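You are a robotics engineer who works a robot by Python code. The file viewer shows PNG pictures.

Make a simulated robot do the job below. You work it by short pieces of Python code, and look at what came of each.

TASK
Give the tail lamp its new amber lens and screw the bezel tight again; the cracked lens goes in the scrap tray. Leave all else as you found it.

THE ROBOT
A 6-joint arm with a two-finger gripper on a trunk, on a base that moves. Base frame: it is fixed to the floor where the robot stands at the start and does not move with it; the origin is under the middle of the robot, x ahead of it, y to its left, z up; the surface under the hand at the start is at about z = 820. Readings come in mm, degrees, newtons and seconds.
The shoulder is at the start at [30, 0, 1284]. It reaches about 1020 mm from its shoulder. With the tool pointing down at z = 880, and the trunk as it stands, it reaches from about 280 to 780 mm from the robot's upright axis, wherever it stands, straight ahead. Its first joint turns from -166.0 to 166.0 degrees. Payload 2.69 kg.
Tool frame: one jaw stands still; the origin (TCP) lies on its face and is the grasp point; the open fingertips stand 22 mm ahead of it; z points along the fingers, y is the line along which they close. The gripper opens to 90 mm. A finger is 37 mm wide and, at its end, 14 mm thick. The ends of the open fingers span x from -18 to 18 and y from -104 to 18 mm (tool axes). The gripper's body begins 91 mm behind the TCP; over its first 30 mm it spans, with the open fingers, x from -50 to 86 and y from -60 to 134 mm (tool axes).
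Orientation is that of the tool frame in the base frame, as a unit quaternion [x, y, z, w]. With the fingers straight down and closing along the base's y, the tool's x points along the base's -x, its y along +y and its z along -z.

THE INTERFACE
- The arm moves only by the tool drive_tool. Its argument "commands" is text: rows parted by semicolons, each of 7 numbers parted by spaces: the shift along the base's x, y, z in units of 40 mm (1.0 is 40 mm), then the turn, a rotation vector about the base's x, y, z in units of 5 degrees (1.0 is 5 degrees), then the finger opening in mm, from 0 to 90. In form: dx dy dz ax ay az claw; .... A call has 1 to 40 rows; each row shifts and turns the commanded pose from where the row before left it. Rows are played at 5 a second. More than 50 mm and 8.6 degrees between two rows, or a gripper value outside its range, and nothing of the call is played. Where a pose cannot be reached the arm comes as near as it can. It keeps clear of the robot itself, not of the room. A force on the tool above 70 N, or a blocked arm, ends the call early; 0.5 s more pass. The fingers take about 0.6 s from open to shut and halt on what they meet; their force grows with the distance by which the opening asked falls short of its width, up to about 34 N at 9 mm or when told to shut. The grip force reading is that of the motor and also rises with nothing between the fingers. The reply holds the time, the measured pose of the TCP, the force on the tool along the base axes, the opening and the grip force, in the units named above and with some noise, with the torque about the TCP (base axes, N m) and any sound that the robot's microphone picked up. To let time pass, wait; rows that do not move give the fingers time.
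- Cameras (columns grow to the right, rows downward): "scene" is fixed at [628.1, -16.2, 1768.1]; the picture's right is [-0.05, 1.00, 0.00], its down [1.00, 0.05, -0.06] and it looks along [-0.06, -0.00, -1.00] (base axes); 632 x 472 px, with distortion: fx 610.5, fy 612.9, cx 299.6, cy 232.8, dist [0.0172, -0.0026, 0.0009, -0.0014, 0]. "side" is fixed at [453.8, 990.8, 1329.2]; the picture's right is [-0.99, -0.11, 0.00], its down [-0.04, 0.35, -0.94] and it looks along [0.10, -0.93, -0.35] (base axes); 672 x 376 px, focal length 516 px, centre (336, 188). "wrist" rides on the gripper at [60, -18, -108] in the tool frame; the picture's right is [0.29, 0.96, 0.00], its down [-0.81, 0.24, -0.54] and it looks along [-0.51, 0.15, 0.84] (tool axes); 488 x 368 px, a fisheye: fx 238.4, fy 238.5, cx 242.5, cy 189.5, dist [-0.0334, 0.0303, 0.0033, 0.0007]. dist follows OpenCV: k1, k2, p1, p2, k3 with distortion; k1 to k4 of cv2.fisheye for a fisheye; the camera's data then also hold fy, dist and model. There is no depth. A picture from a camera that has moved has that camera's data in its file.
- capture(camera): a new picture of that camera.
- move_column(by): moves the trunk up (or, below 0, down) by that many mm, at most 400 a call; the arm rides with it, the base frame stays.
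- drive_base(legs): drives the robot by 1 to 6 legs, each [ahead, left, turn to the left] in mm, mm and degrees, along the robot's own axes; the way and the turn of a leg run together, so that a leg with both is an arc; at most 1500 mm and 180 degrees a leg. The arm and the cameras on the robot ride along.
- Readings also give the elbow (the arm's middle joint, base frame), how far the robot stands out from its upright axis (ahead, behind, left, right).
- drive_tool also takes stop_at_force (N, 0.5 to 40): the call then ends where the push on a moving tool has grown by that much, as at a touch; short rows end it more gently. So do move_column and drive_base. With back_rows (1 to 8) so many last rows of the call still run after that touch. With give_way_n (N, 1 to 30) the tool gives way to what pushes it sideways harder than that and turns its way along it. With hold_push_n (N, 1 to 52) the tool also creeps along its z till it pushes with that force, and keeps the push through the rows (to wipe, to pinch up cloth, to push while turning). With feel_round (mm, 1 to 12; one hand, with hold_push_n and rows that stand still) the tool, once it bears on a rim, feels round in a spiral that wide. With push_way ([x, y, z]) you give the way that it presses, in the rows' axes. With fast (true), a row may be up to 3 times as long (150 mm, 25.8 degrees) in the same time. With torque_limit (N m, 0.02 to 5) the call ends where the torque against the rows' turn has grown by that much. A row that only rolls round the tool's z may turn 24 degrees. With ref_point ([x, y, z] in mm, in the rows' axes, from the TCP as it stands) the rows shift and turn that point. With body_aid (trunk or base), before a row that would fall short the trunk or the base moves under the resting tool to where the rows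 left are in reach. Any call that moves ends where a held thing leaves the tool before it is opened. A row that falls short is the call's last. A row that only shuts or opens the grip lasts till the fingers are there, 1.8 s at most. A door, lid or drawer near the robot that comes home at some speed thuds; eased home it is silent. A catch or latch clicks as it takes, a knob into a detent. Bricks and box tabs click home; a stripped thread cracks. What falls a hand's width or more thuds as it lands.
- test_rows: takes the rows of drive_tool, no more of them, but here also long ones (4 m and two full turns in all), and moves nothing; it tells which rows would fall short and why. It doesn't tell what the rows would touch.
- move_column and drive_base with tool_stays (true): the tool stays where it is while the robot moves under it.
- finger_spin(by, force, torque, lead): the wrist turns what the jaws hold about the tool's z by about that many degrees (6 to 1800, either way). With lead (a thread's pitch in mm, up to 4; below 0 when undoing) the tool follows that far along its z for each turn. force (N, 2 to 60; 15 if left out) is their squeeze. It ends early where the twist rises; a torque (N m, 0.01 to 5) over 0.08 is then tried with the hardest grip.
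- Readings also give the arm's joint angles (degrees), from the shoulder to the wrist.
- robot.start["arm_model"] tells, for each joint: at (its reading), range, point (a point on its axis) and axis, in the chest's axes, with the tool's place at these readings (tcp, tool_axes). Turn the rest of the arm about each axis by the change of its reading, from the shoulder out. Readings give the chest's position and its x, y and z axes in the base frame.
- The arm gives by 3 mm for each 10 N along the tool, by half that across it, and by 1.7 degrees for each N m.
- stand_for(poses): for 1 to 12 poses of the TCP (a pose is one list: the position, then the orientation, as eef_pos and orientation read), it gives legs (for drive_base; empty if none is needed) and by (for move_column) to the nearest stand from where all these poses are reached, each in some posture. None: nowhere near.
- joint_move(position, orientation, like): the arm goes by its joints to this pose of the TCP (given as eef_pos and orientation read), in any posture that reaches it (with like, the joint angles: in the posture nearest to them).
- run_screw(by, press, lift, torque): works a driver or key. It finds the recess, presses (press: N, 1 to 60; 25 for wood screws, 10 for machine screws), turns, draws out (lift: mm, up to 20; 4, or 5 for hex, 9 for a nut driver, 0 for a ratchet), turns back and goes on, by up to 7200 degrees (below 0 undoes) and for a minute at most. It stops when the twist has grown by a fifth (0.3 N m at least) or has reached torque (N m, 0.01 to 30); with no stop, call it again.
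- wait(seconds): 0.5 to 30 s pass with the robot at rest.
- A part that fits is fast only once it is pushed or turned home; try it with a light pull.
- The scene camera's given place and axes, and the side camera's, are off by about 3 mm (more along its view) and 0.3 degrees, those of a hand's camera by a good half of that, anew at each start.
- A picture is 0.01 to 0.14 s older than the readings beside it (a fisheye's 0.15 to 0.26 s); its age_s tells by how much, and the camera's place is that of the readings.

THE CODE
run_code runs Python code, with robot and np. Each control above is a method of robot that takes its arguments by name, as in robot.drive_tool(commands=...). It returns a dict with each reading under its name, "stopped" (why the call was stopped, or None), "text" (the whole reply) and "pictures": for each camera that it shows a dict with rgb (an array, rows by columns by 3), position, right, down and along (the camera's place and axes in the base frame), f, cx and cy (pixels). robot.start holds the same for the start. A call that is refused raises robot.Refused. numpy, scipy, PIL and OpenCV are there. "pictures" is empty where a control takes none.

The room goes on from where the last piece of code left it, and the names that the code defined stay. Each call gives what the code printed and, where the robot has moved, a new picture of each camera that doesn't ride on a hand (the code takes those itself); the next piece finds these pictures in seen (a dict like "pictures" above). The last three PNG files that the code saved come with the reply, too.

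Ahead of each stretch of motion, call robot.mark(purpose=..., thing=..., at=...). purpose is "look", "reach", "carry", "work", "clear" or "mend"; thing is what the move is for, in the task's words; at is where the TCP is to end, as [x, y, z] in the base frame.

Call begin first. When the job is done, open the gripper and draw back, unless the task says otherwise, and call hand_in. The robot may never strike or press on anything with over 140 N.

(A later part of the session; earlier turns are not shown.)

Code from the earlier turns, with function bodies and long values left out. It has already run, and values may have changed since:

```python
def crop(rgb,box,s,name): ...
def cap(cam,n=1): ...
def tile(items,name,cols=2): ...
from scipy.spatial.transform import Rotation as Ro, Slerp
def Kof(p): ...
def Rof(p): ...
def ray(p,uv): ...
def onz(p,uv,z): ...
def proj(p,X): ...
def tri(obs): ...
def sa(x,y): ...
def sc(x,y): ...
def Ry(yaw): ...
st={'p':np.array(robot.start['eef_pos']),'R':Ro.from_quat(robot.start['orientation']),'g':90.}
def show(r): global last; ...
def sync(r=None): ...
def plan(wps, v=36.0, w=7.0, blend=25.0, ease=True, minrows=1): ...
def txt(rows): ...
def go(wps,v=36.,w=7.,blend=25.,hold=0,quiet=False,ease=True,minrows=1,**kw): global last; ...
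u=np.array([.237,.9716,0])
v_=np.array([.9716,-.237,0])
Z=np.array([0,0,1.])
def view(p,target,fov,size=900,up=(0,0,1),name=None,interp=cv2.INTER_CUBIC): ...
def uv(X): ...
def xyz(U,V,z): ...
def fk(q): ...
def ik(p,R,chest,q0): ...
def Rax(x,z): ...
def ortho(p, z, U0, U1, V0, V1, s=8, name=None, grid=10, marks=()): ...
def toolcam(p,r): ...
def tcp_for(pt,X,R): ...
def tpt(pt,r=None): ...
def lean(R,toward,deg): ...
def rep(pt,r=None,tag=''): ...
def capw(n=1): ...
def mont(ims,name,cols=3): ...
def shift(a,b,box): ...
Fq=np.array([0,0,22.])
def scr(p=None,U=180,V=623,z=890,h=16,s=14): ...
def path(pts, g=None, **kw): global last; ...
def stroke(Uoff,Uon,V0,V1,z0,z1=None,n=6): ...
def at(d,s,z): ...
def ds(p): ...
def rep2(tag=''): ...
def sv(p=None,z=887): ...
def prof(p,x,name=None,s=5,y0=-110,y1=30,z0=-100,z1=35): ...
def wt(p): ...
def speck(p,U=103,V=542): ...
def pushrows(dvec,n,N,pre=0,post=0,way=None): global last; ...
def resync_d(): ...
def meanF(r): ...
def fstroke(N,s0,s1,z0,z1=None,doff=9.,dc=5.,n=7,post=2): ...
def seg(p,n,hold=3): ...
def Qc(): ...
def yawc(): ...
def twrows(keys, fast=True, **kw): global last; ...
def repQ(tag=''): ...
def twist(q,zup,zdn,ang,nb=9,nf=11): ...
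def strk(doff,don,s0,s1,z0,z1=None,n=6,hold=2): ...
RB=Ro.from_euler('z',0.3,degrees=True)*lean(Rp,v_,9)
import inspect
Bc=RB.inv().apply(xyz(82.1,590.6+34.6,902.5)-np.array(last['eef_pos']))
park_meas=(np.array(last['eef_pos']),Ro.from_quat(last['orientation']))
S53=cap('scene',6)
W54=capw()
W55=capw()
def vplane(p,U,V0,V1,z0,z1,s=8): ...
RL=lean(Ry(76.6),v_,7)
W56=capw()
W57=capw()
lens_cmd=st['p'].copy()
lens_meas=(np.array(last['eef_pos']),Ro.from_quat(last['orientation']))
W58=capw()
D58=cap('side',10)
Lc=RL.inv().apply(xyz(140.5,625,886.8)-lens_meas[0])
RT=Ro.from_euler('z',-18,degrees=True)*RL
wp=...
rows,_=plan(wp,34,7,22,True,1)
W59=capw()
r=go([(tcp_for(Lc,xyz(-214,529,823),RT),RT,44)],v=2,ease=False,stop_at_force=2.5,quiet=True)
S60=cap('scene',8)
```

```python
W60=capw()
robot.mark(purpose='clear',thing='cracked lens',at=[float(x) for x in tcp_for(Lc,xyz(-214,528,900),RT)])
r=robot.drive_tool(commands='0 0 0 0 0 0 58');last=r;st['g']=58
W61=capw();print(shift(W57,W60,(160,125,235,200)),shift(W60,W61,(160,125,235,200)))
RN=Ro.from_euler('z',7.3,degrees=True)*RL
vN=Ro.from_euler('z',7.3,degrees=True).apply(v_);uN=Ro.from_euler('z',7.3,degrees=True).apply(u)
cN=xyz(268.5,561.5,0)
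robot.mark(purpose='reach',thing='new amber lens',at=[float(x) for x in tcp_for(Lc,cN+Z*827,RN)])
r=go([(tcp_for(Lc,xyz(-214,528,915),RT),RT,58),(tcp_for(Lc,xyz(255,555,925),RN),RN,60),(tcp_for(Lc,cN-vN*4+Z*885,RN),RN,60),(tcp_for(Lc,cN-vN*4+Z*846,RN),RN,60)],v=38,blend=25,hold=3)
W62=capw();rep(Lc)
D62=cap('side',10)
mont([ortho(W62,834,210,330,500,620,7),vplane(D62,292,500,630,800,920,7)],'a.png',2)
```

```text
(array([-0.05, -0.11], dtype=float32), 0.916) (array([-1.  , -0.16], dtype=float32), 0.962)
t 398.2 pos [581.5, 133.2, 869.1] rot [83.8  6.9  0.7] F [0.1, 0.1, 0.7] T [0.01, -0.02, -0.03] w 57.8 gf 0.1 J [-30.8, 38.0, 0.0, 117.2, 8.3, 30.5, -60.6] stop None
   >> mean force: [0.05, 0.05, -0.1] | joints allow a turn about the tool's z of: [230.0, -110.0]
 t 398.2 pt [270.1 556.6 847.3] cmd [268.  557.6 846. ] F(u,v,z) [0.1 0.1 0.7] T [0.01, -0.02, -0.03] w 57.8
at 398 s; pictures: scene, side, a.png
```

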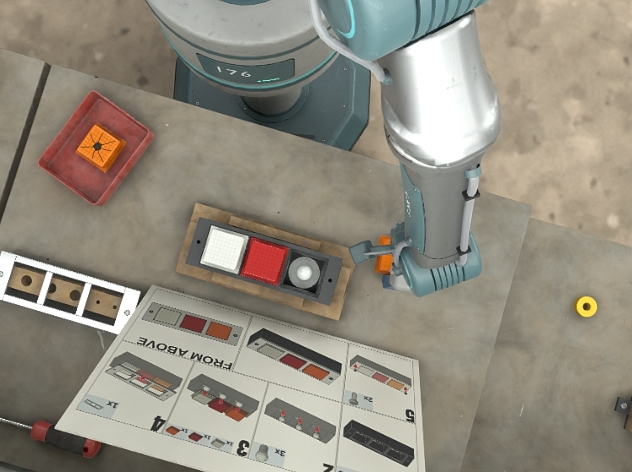

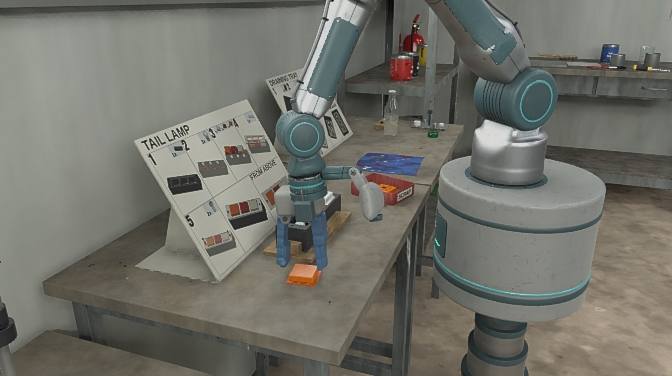

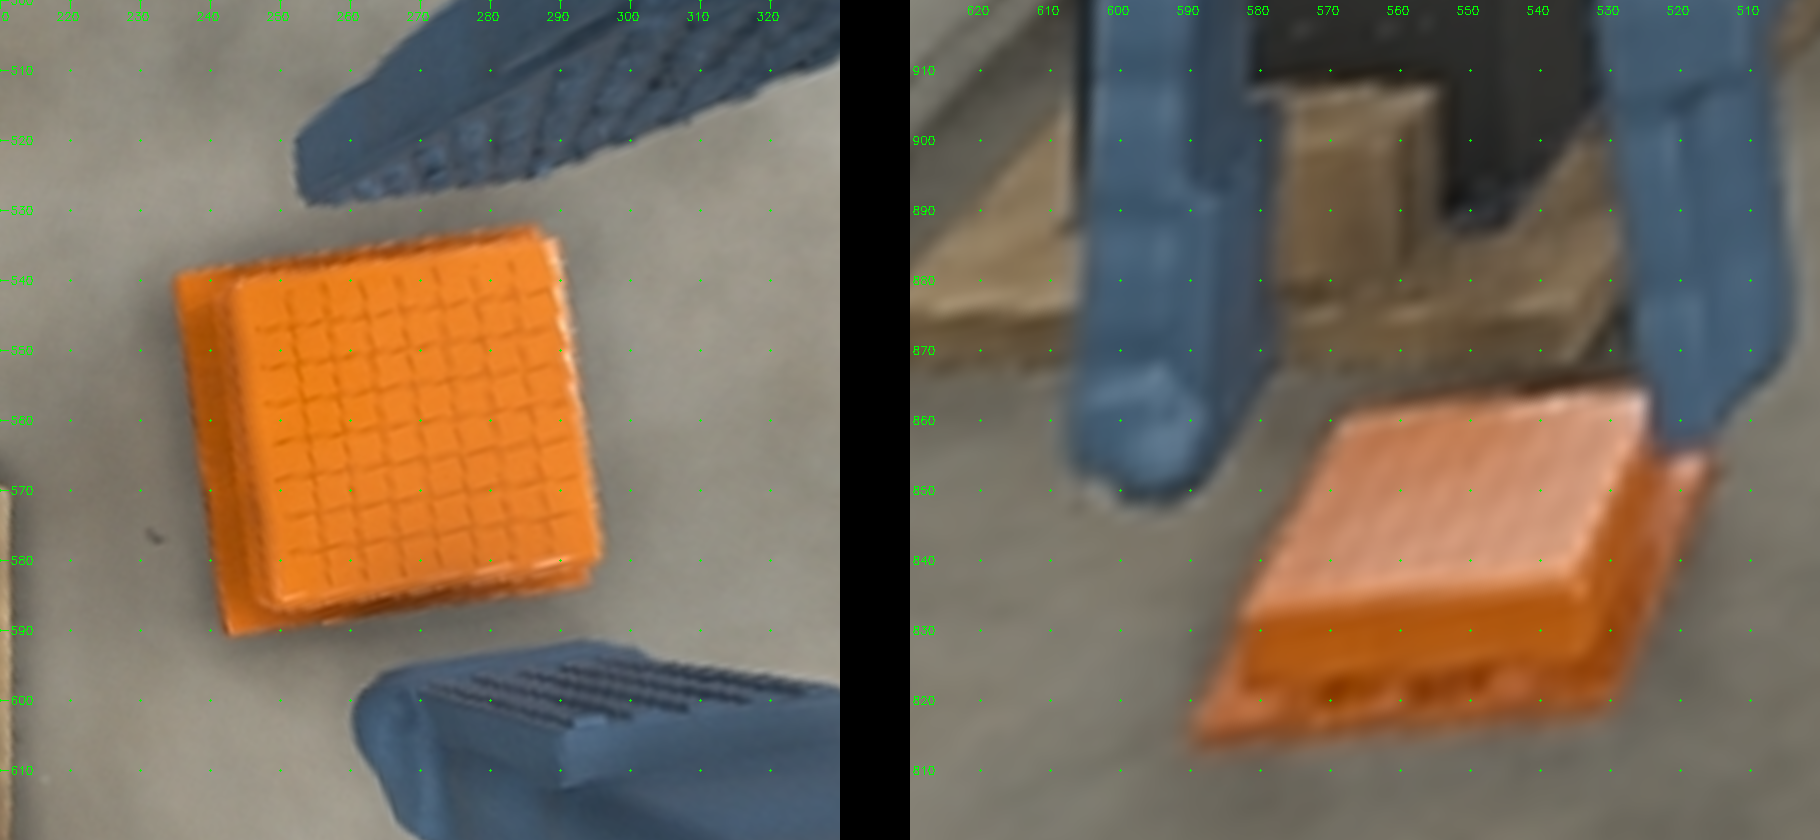

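```python
from scipy.optimize import minimize
from scipy.ndimage import map_coordinates,gaussian_filter
def gridfit(p,c0,yaw0,pitch=None,free_tilt=False):
    g=p['rgb'].astype(float)[...,:2].sum(-1)
    h=np.clip(gaussian_filter(g,0.7)-gaussian_filter(g,2.2),-8,8)
    ks=np.arange(8)-3.5;ts=np.linspace(-3.9,3.9,60)
    P=np.array([(k,t,0) for k in ks for t in ts]+[(t,k,0) for k in ks for t in ts])
    def pts(x):
        pt=pitch or x[3];z=x[3] if pitch else c0[2]
        Q_=Ro.from_euler('zxy',[-x[2]]+(list(x[4:6]) if free_tilt else [0,0]),degrees=True).apply(P*pt)
        return (Q_[:,0:1]+x[0])*u+(Q_[:,1:2]+x[1])*v_+(Q_[:,2:3]+z)*Z
    def cost(x):
        m=proj(p,pts(x));return map_coordinates(h,[m[:,1],m[:,0]],order=1).mean()
    best=None
    for du in(-1.5,0,1.5):
        for dv in(-1.5,0,1.5):
            x0=np.array([c0[0]+du,c0[1]+dv,yaw0,c0[2] if pitch else 5.2]+([0,0] if free_tilt else []))
            sc=np.array([.5,.5,.7,1 if pitch else .05]+([1.5,1.5] if free_tilt else []))
            o=minimize(cost,x0,method='Nelder-Mead',options=dict(initial_simplex=np.vstack([x0,x0+np.diag(sc)]),xatol=.01,fatol=1e-4))
            if best is None or o.fun<best.fun: best=o
    return np.round(best.x,2),round(best.fun,2)
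for W in (W55,W56,W57): print(gridfit(W,(141,625,895.5),0))
def intool(p,x,z): return np.round(p['R'].inv().apply(xyz(x[0],x[1],z)-p['eef']),2)
x57,_=gridfit(W57,(141,625,895.5),0);PITCH=x57[3];Ltop=intool(W57,x57,895.5);print(Ltop)
x62,c=gridfit(W62,(269.5,560.5,834),7.3,PITCH);print(x62,c,intool(W62,x62,x62[3]),uv(tpt(Ltop)))
```

```text
(array([137.05, 623.05,   0.1 ,   5.13]), np.float64(-1.83))
(array([139.86, 623.1 ,   0.01,   5.13]), np.float64(-2.11))
(array([138.77, 627.12,   0.14,   5.13]), np.float64(-2.08))
[  1.8  -26.88   9.84]
[270.36 557.77   8.01 837.79] -3.8 [  0.03 -28.28  28.08] [268.8 558.9 856.1]
at 398 s; pictures: none, as the robot has not moved
```

```python
src=inspect.getsource(gridfit).replace('np.arange(8)-3.5','np.arange(7)-3.');exec(src)
for W in (W55,W56,W57): print(gridfit(W,(141,625,895.5),0))
x57,_=gridfit(W57,(141,625,895.5),0);PITCH=x57[3];Ltop=intool(W57,x57,895.5);print(Ltop)
x62,c=gridfit(W62,(268.5,560.5,836),7.3,PITCH);print(x62,c,intool(W62,x62,x62[3]),uv(tpt(Ltop)))
print(gridfit(W62,(268.5,560.5,836),7.3,PITCH,True),gridfit(W57,(141,625,895.5),0,PITCH,True))
```

```text
(array([139.56, 625.55,   0.09,   5.16]), np.float64(-3.29))
(array([142.37, 625.62,   0.01,   5.17]), np.float64(-3.52))
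(array([141.31, 624.62,   0.1 ,   5.17]), np.float64(-3.56))
[ -0.75 -24.41  10.14]
[268.12 560.62   7.97 838.14] -5.78 [  2.63 -30.75  27.43] [271.  556.1 856.1]
(array([268.  , 560.64,   7.89, 838.41,   0.51,   0.51]), np.float64(-5.79)) (array([141.18, 624.63,   0.05, 895.79,   0.19,   0.49]), np.float64(-3.56))
at 398 s; pictures: none, as the robot has not moved
```

```python
RN=Ro.from_euler('z',7.8,degrees=True)*RL
cur=st['p']+st['R'].apply(Ltop)
d=xyz(268.1,560.6,838.3)-tpt(Ltop)
tgt=cur+d
r=go([(tcp_for(Ltop,tgt-vN*2.2+Z*9,RN),RN,57),(tcp_for(Ltop,tgt-vN*1.0+Z*0.5,RN),RN,57)],v=4,w=1.5,blend=3,hold=2,stop_at_force=3.5,quiet=True)
rep(Ltop)
W63=capw();x63,c=gridfit(W63,(268.1,560.6,838),8,PITCH);print(x63,c,intool(W63,x63,x63[3]),Ltop)
mont([ortho(W63,838,210,330,500,620,7),vplane(cap('side',8),292,500,630,800,920,7)],'a.png',2)
```

```text
t 400.1 pt [267.  560.  837.2] cmd [266.  560.7 837.5] F(u,v,z) [-0.6 -0.3 -0.1] T [-0.01, 0.02, 0.0] w 57.8 
[268.53 561.93   7.87 836.85] -6.0 [ -2.   -26.66  10.22] [ -0.75 -24.41  10.14]
at 400 s; pictures: scene, side, a.png
```

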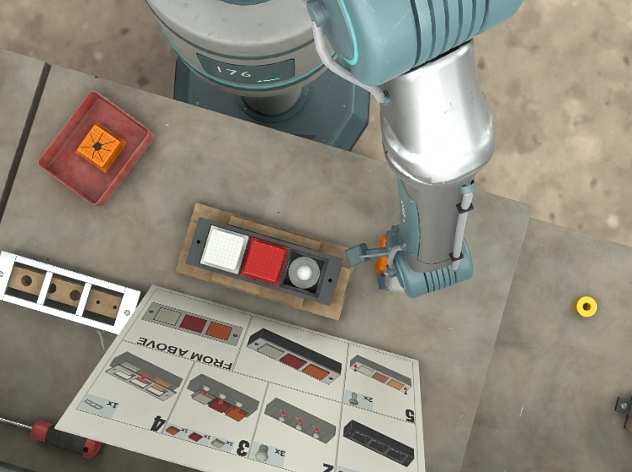

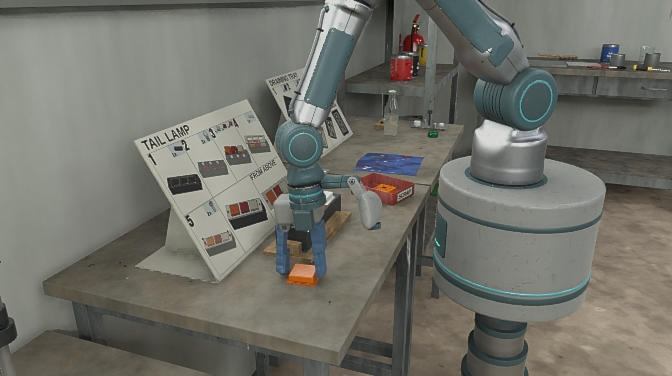

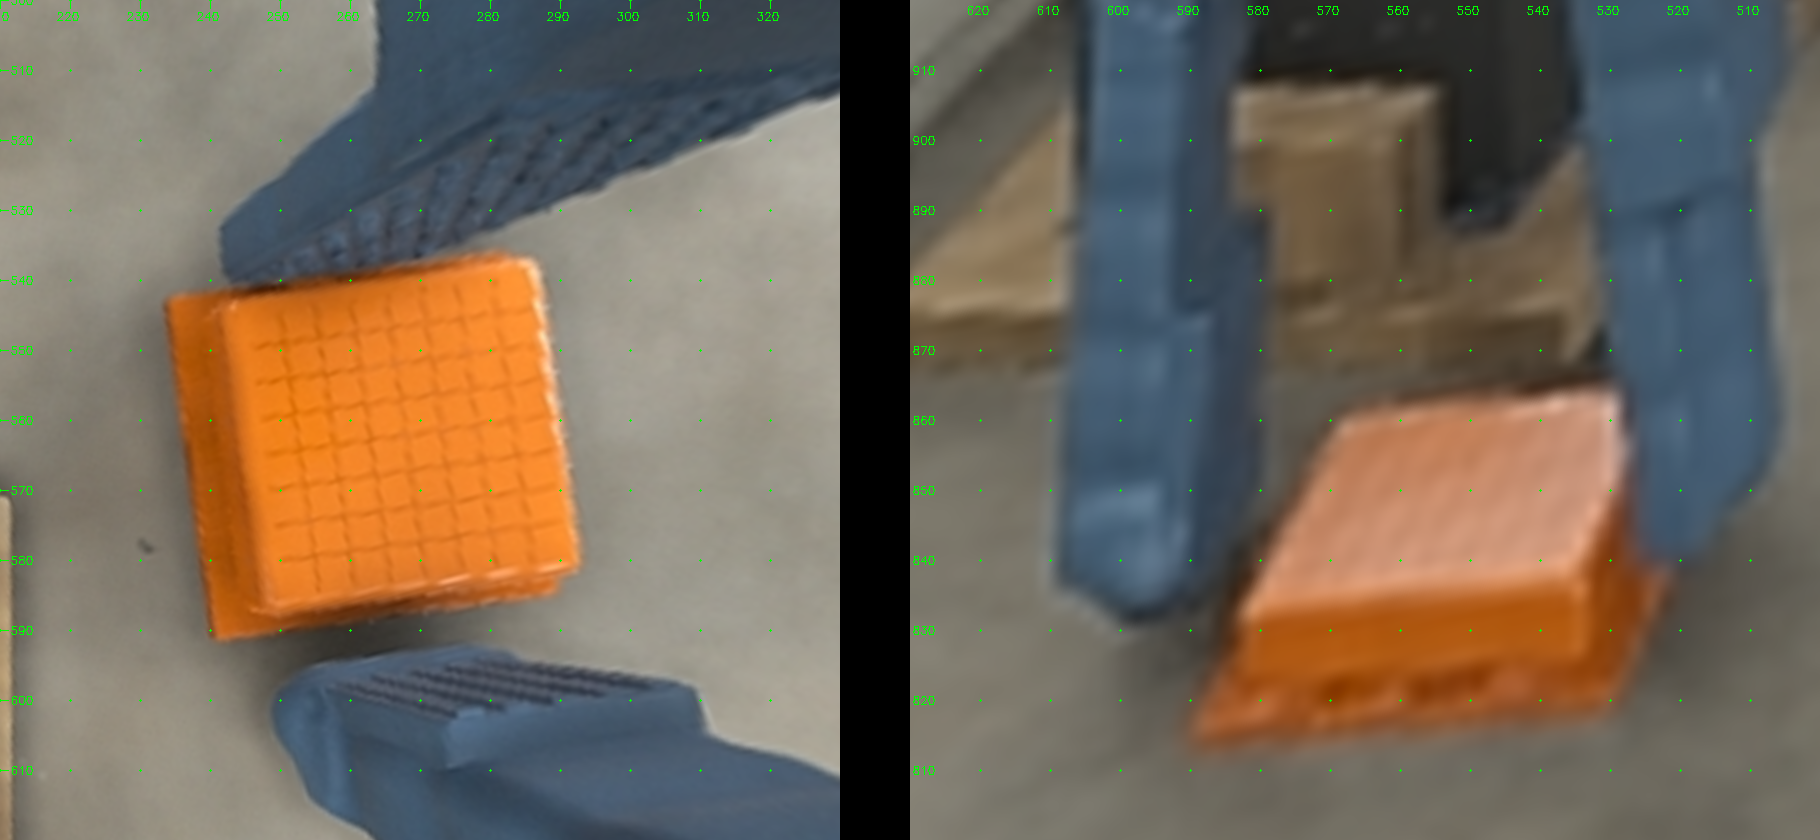

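```python
q=st['p']+uN*1.1+vN*1.8
r=path([(q,1),(q,3)],g=44)
rep(Ltop);print(r['finger_force'],r.get('mean force'))
W64=capw();c=uv(tpt(Ltop));x64,cc=gridfit(W64,c,8,PITCH,True);print(x64,cc,intool(W64,x64,x64[3]),Ltop)
mont([W57['rgb'][60:260,100:300].repeat(3,0).repeat(3,1),W64['rgb'][60:260,100:300].repeat(3,0).repeat(3,1)],'a.png',2)
```

```text
t 401.0 pt [268.8 559.1 838. ] cmd [267.3 562.4 837.5] F(u,v,z) [-0.4 -0.2  0.6] T [-0.03, 0.01, -0.01] w 47.1 
10.3 [0.49, 0.04, 0.42]
[269.01 559.05   7.84 838.21   0.59   0.1 ] -5.83 [ -0.95 -24.46   9.96] [ -0.75 -24.41  10.14]
at 401 s; pictures: scene, side, a.png
```

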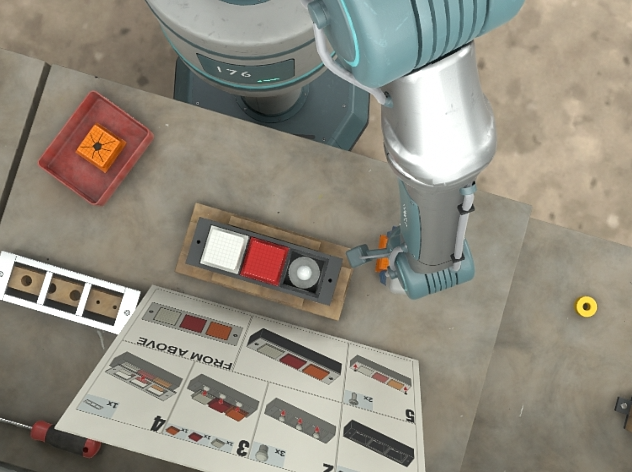

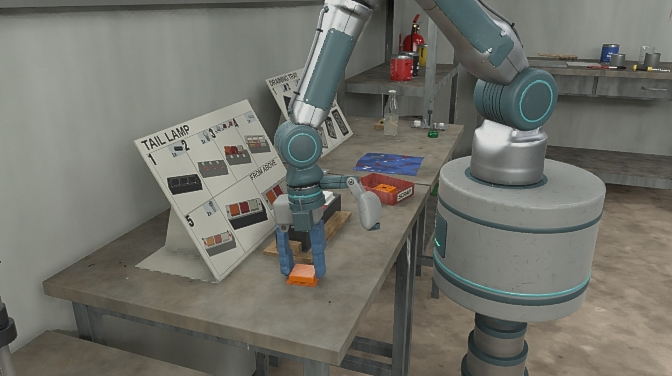

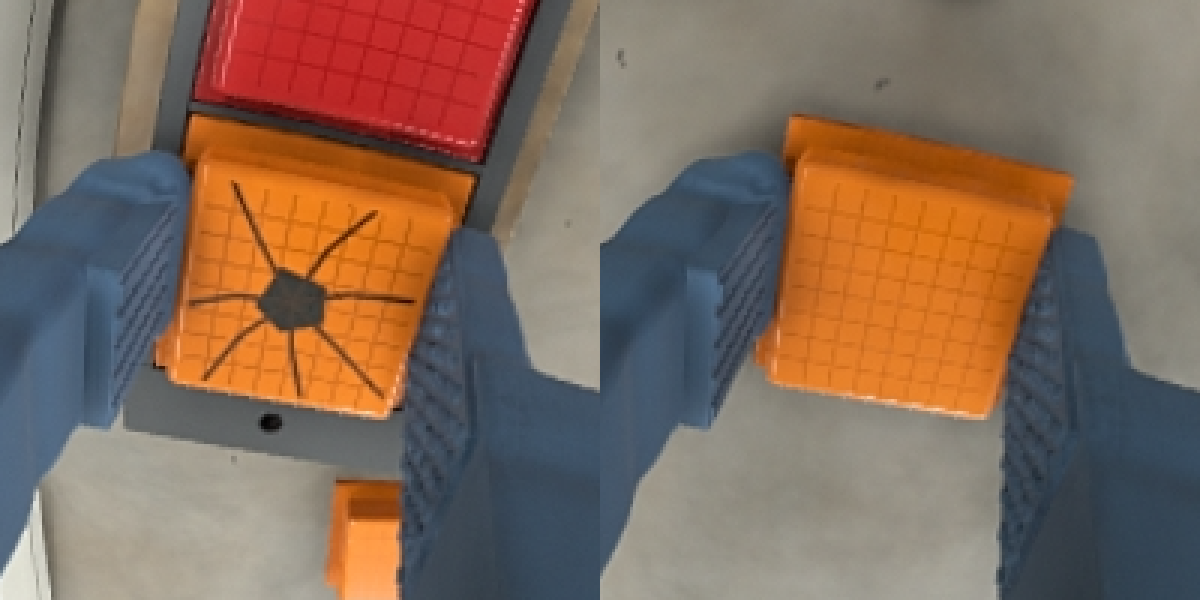

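```python
robot.mark(purpose='carry',thing='new amber lens',at=[float(x) for x in lens_cmd])
p0=st['p'].copy()
r=go([(np.array([p0[0],p0[1],lens_cmd[2]+32]),RN,44),(lens_cmd+Z*34,RL,44),(lens_cmd+Z*8,RL,44)],v=22,blend=22,hold=3,quiet=True)
rep(Ltop)
def redfit(p):
    x,c=gridfit(p,(81.8,625.3,895.5),0,PITCH);return x,c,np.round(x[[0,1,3]]-uv(p['eef']+p['R'].apply(Ltop)),2)
W65=capw()
for W in (W57,W58,W65): print(redfit(W))
x,cc=gridfit(W65,uv(tpt(Ltop)),0,PITCH,True);print(x,cc,intool(W65,x,x[3]))
mont([ortho(W58,884.5,50,200,570,690,6),ortho(W65,884.5,50,200,570,690,6)],'a.png',2)
```

```text
t 404.5 pt [143.  621.7 906. ] cmd [141.4 625.  905.6] F(u,v,z) [ 0.2 -0.   0.7] T [-0.01, 0.03, -0.02] w 47.1 
(array([ 82.42, 625.11,   0.2 , 895.83]), np.float64(-6.6), array([-58.88,   0.41,   0.33]))
(array([ 82.9 , 625.72,   0.3 , 894.6 ]), np.float64(-6.08), array([-60.1 ,   1.12,  -8.6 ]))
(array([ 80.84, 624.82,   0.24, 896.55]), np.float64(-5.77), array([-62.16,   3.12,  -9.45]))
[143.12 621.71   0.12 906.23   0.67   0.13] -5.55 [ -0.93 -24.45   9.92]
at 405 s; pictures: scene, side, a.png
```

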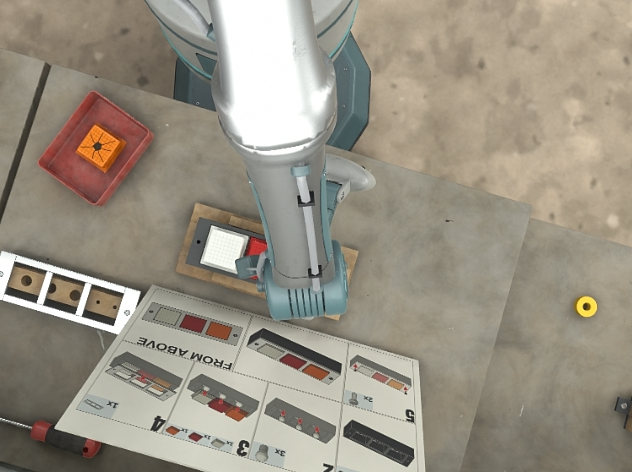

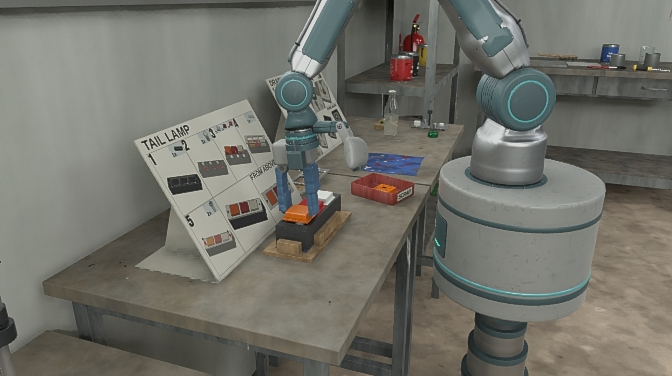

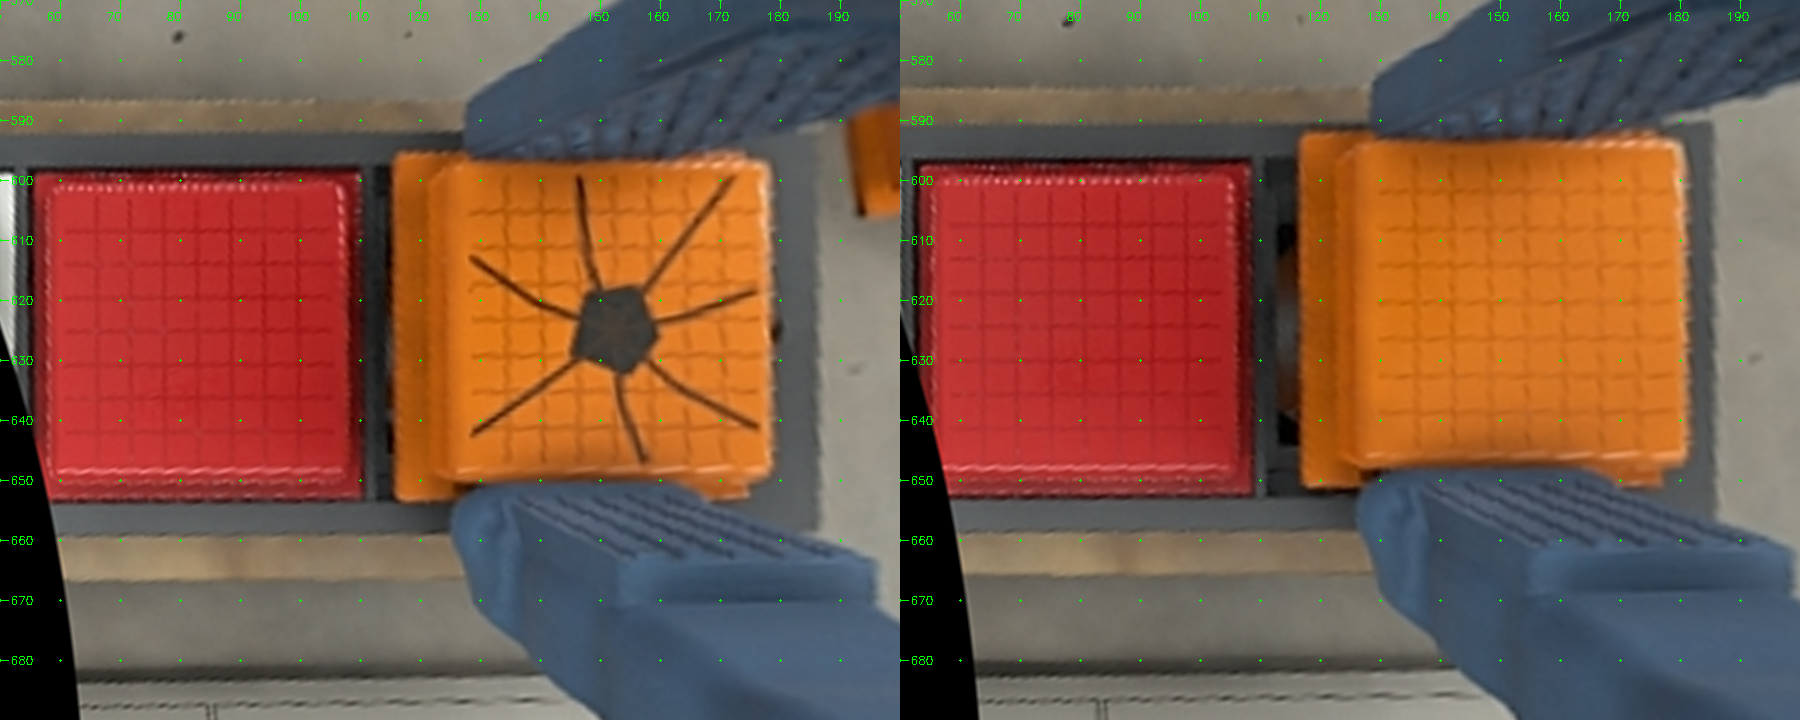

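```python
q=st['p']+u*-3.4+v_*2.9-Z*4.6
r=path([(q,3),(q,3)],stop_at_force=3.5)
rep(Ltop);W66=capw();print(redfit(W66))
```

```text
t 405.9 pt [139.6 627.7 901.9] cmd [138.  627.9 901. ] F(u,v,z) [ 0.4 -0.4 -1. ] T [0.01, 0.03, 0.0] w 47.1 
(array([ 81.82, 625.77,   0.28, 896.66]), np.float64(-6.51), array([-57.78,  -1.93,  -5.24]))
at 406 s; pictures: scene, side
```

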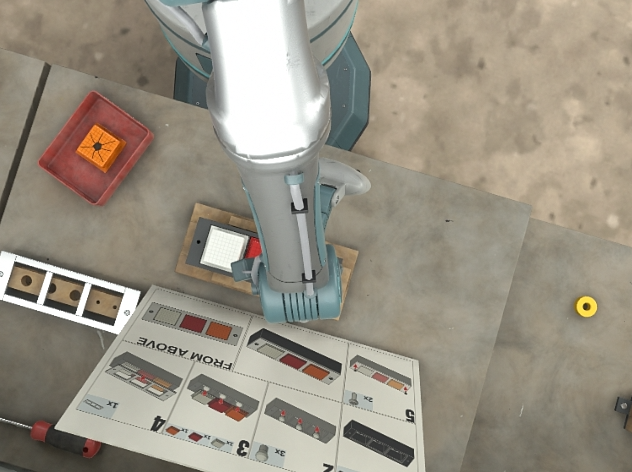

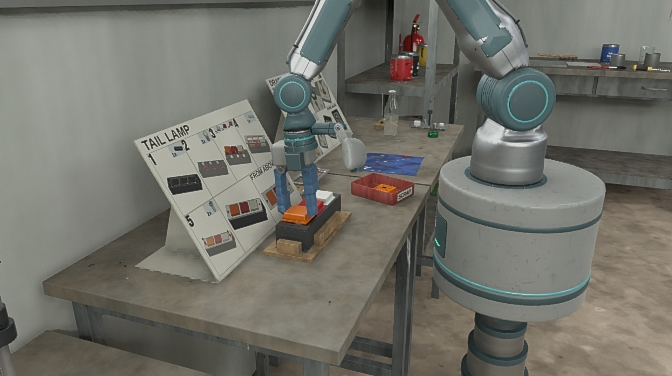

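```python
q=st['p']+u*0.9+v_*-1.5-Z*1.8
r=path([(q,2),(q,3)],stop_at_force=3.5)
rep(Ltop);W66=capw();print(redfit(W66),r.get('mean force'))
```

```text
t 407.1 pt [141.  624.5 900.1] cmd [138.9 626.4 899.2] F(u,v,z) [1.  0.2 0.3] T [-0.01, 0.04, 0.02] w 47.1 
(array([ 82.03, 624.43,   0.25, 895.29]), np.float64(-6.55), array([-58.97,  -0.07,  -4.81])) [0.13, 0.03, 0.0]
at 407 s; pictures: scene, side
```

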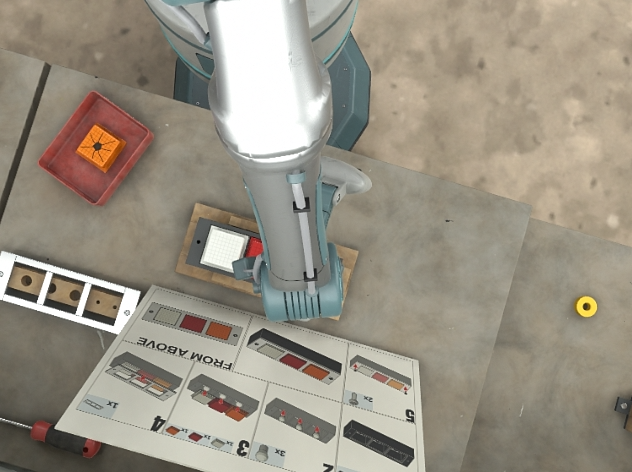

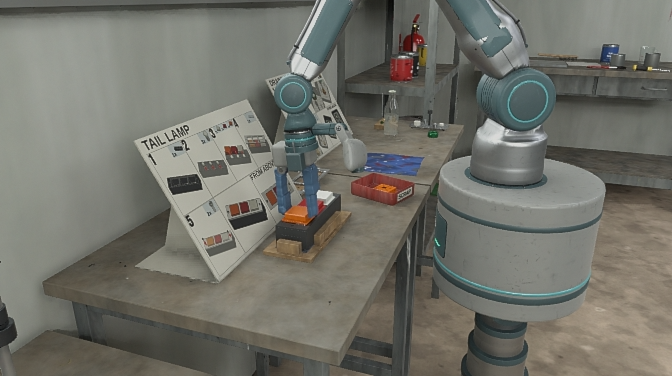

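```python
q=st['p']-Z*5.6
r=path([(q,4),(q,3)],stop_at_force=6)
rep(Ltop);W67=capw();print(redfit(W67),r.get('mean force'))
x,cc=gridfit(W67,uv(tpt(Ltop)),0,PITCH,True);print(x,cc,intool(W67,x,x[3]))
mont([ortho(W57,884.5,50,200,570,690,6),ortho(W67,884.5,50,200,570,690,6)],'a.png',2)
```

```text
t 408.6 pos [617.8, -5.6, 910.2] rot [76.4  6.1  1.3] F [-0.7, -0.4, 0.6] T [0.01, -0.06, 0.03] w 47.1 gf 10.4 J [-13.1, 31.0, 0.0, 121.2, 4.8, 33.3, -67.8] stop stopped in row 5: the force on the tool changed by as much as was asked; the commanded pose now lies on the row's line, as far along as the tool got
   >> joints allow a turn about the tool's z of: [240.0, -100.0] | stopped in row 5: the force on the tool changed by as much as was asked; the commanded pose now lies on the row's line, as far along as the tool got
 t 408.6 pt [141.8 624.7 897.5] cmd [141.8 624.7 897.5] F(u,v,z) [-0.6 -0.6  0.6] T [0.01, -0.06, 0.03] w 47.1 stopped in row 5: the force on the tool changed by as much as was asked; the commanded pose now lies on the row's line, as far along as the tool got
(array([ 82.59, 624.81,   0.33, 894.76]), np.float64(-6.4), array([-59.21,   0.11,  -2.74])) None
[141.96 624.68   0.15 897.74   1.5    0.39] -5.83 [ -0.96 -24.43   9.85]
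at 409 s; pictures: scene, side, a.png
```

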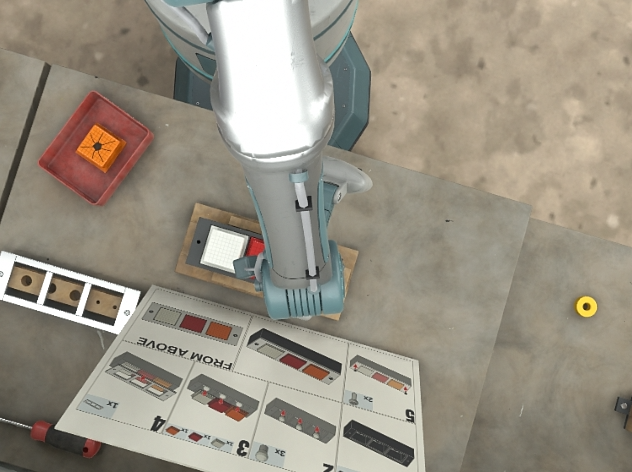

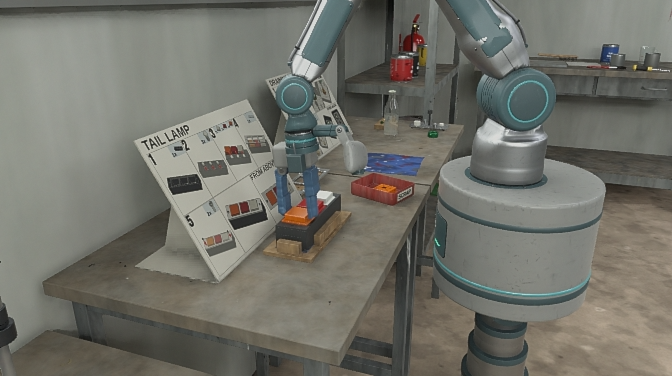

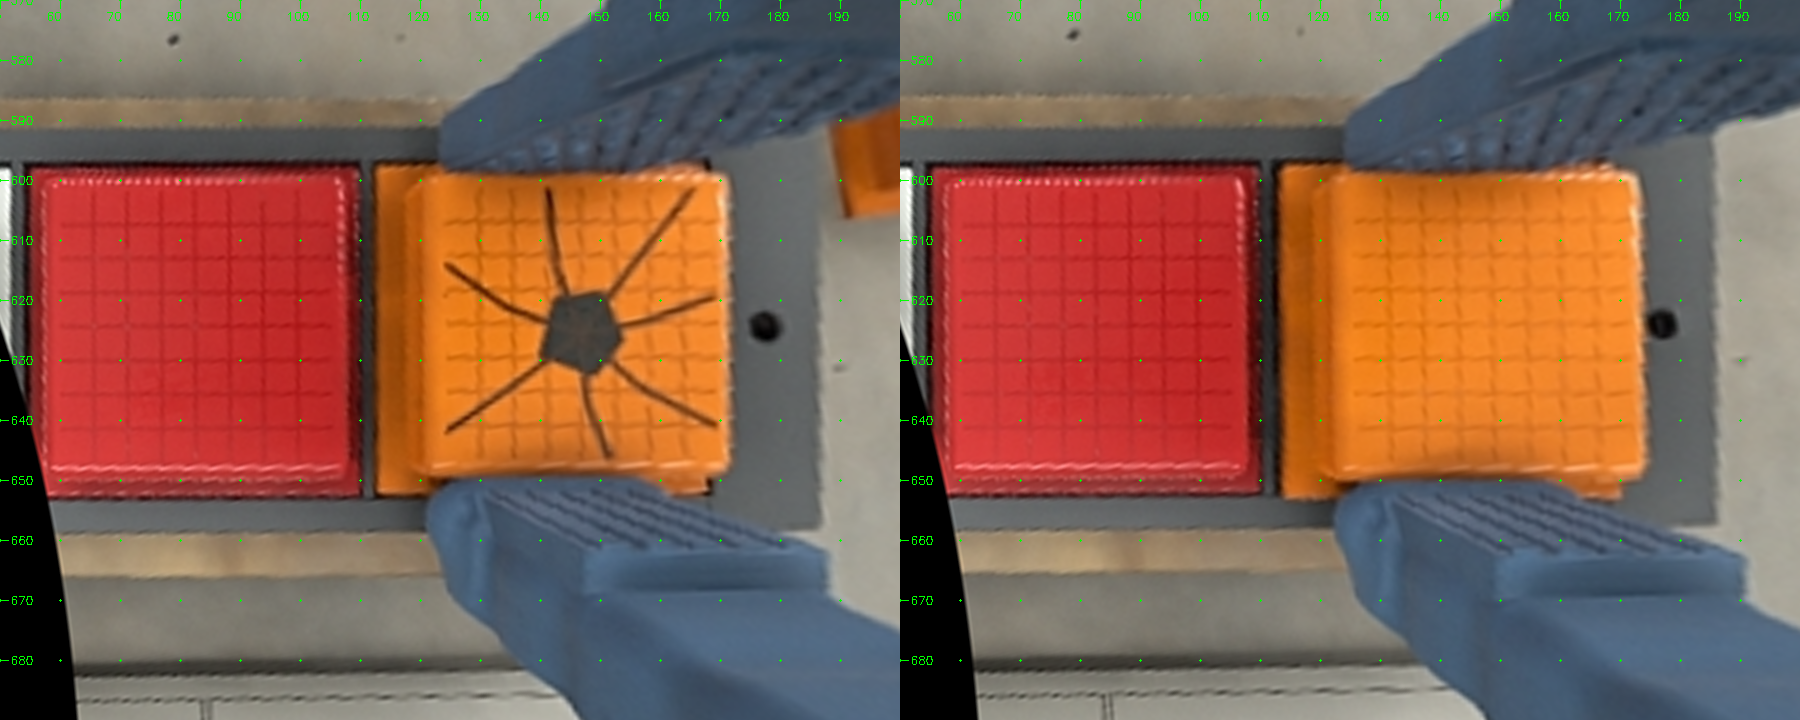

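```python
q=st['p']-v_*0.9-u*0.3
r=path([(q,2),(q-Z*2.8,3),(q-Z*2.8,3)],stop_at_force=9)
rep(Ltop);W68=capw();print(redfit(W68),r.get('mean force'))
x,cc=gridfit(W68,uv(tpt(Ltop)),0,PITCH,True);print(x,cc,intool(W68,x,x[3]))
mont([ortho(W57,884.5,50,200,570,690,6),ortho(W68,884.5,50,200,570,690,6)],'a.png',2)
```

```text
t 410.4 pt [140.6 623.7 896.1] cmd [141.5 623.8 894.7] F(u,v,z) [ 0.3  0.4 -0.6] T [0.02, 0.01, 0.01] w 47.1 
(array([ 82.6 , 624.46,   0.24, 895.99]), np.float64(-6.35), array([-58.  ,   0.76,  -0.11])) [0.07, 0.49, 0.1]
[140.79 623.64   0.14 896.32   1.56   0.34] -5.74 [ -0.97 -24.44   9.87]
at 410 s; pictures: scene, side, a.png
```

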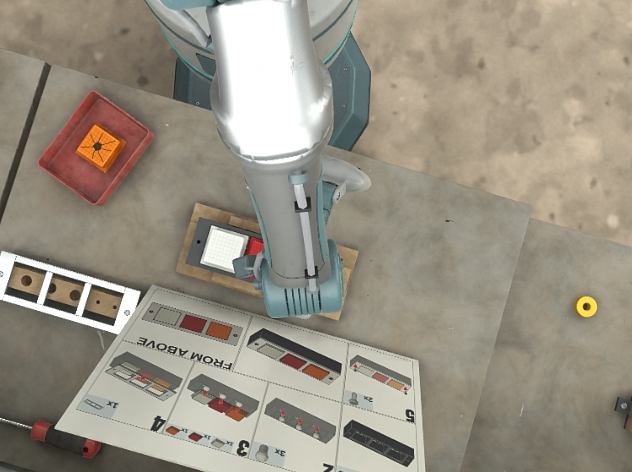

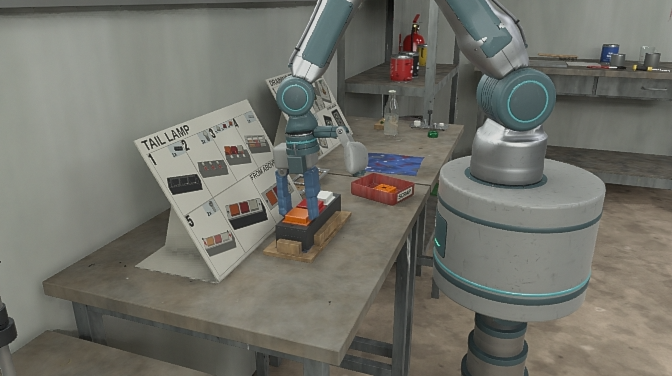

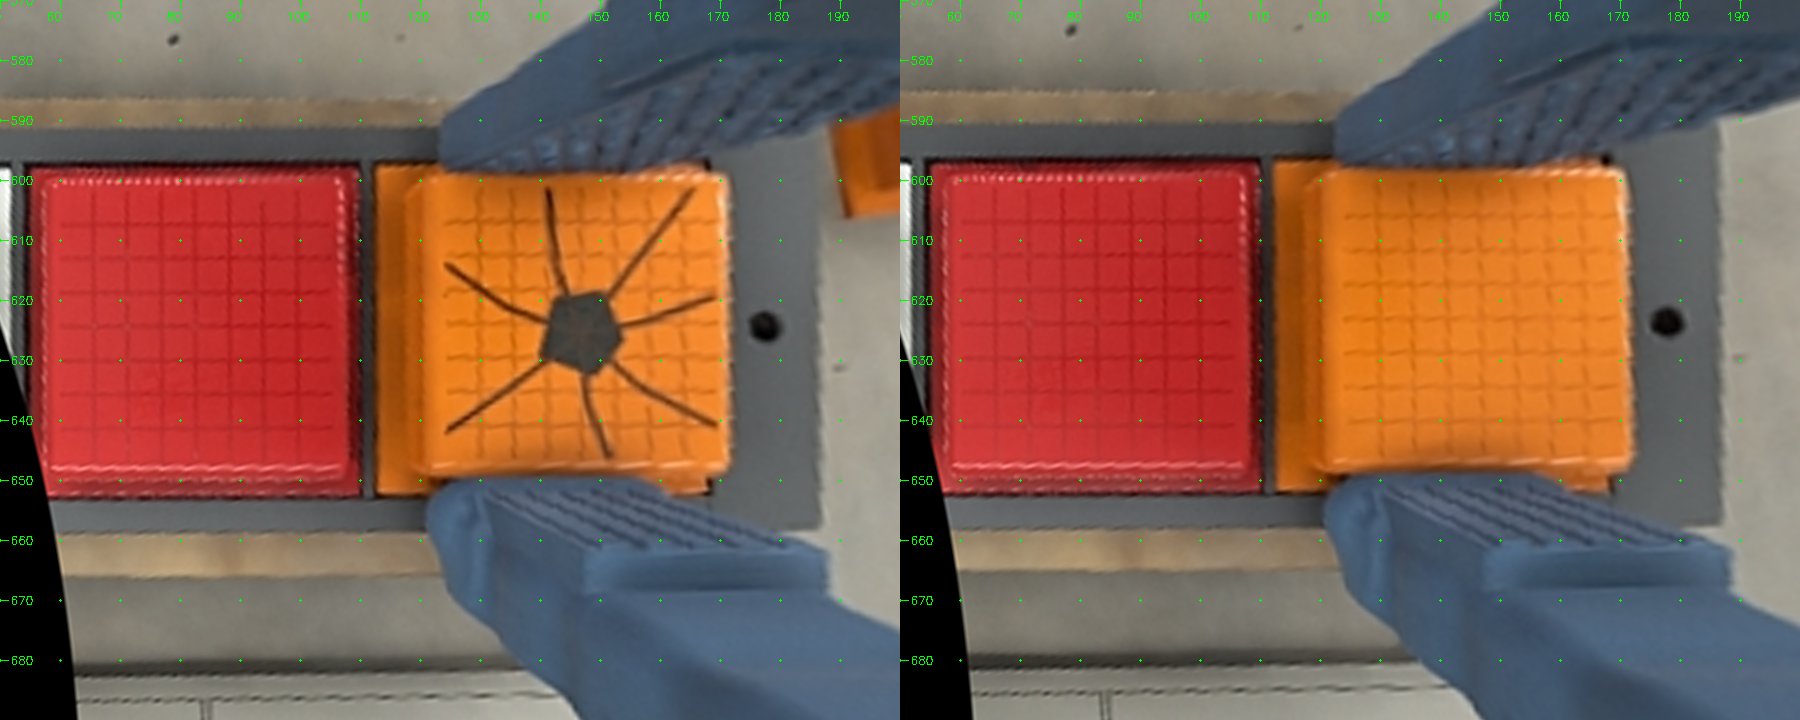

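```python
q=st['p']-Z*1.2
r=path([(q,1),(q,2)]);print(r.get('mean force'))
robot.mark(purpose='clear',thing='new amber lens',at=[float(x) for x in q+Z*20])
r=robot.drive_tool(commands='0 0 0 0 0 0 58');last=r;st['g']=58
W69=capw();rep(Ltop)
print(gridfit(W69,(82,625,895.5),0,PITCH,True));print(gridfit(W69,uv(tpt(Ltop)),0,PITCH,True))
print('old',gridfit(W56,(82,625,895.5),0,PITCH,True),gridfit(W56,(141.5,625,895.5),0,PITCH,True))
mont([ortho(W56,884.5,50,200,570,690,6),ortho(W69,884.5,50,200,570,690,6)],'a.png',2)
```

```text
[0.32, -0.91, 2.59]
 t 411.7 pt [141.7 624.3 894.4] cmd [141.5 623.8 893.5] F(u,v,z) [ 0.1 -0.6 -0.1] T [0.0, 0.0, 0.02] w 58.1 
(array([ 83.39, 625.43,   0.33, 895.19,   0.6 ,  -0.06]), np.float64(-6.14))
(array([141.72, 624.91,   0.24, 894.79,   0.07,   0.32]), np.float64(-5.71))
old (array([ 83.14, 625.65,   0.07, 895.74,   0.41,  -0.24]), np.float64(-6.54)) (array([142.21, 625.64,  -0.07, 895.85,   0.23,   0.9 ]), np.float64(-3.54))
at 412 s; pictures: scene, side, a.png
```

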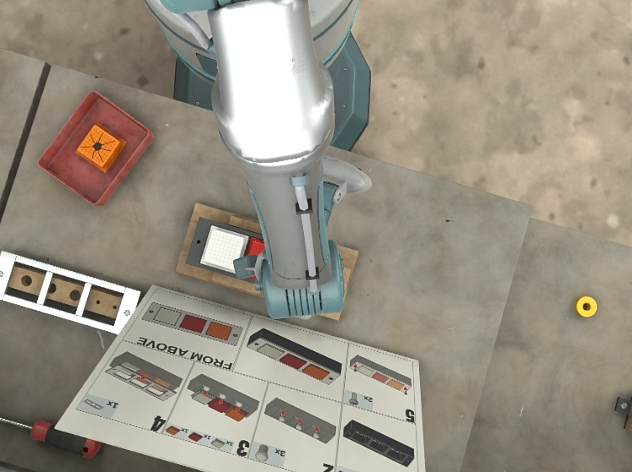

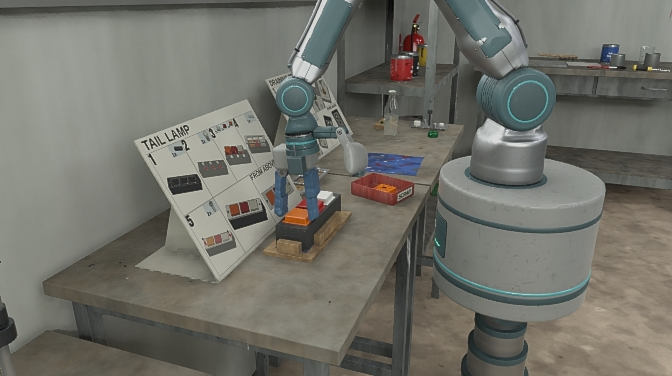

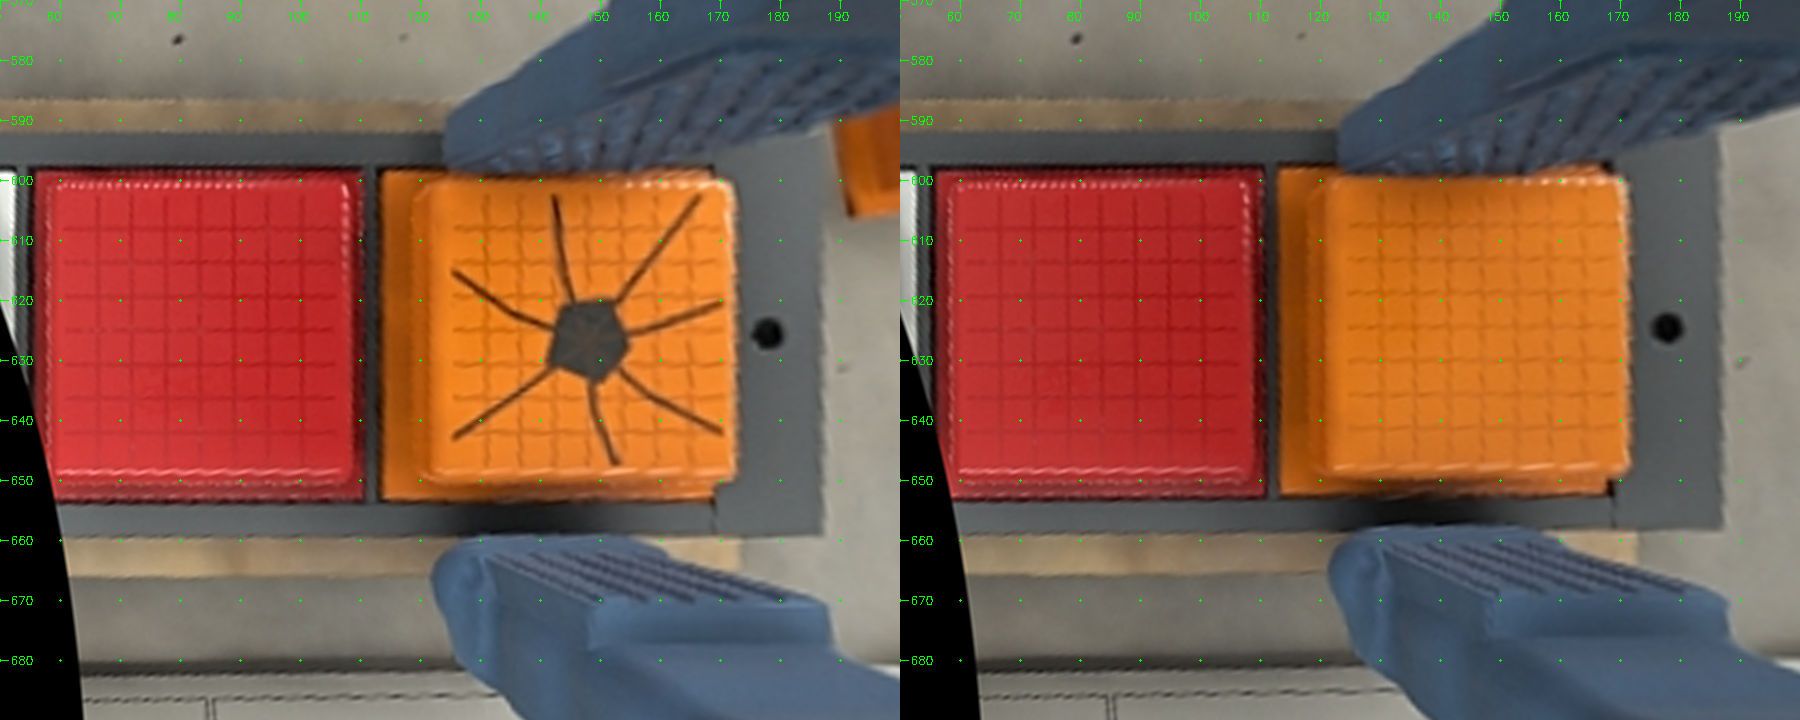

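```python
robot.mark(purpose='reach',thing='bezel',at=[float(x) for x in park_meas[0]])
p0=st['p'].copy()
r=go([(p0-v_*2.5+Z*12,st['R'],58),(tcp_for(Fq,xyz(135,595.5,925),RB),RB,62),(tcp_for(Bc,xyz(-130,640,940),RB),RB,78),(tcp_for(Bc,xyz(-192,750,890),RB),RB,81),(tcp_for(Bc,xyz(-192,750,866),RB),RB,81)],v=34,blend=25,hold=3)
W70=capw();rep(Bc);S70=cap('scene',8)
mont([ortho(W70,845.5,-300,-70,705,805,5),ortho(W54,845.5,-300,-70,705,805,5),ortho(S70,884.5,-35,195,570,670,5)],'a.png',1)
```

```text
t 416.4 pos [649.9, -357.0, 875.6] rot [76.6  8.7  2.3] F [-0.5, 0.1, 0.1] T [-0.01, -0.01, 0.01] w 81.8 gf 0.2 J [27.3, 43.1, 0.0, 103.3, -3.1, 42.1, -102.0] stop None
   >> mean force: [0.06, -0.06, -0.29] | joints allow a turn about the tool's z of: [270.0, -70.0]
 t 416.4 pt [-192.7  749.3  866.7] cmd [-192.   750.1  866. ] F(u,v,z) [-0.  -0.5  0.1] T [-0.01, -0.01, 0.01] w 81.8
at 416 s; pictures: scene, side, a.png
```

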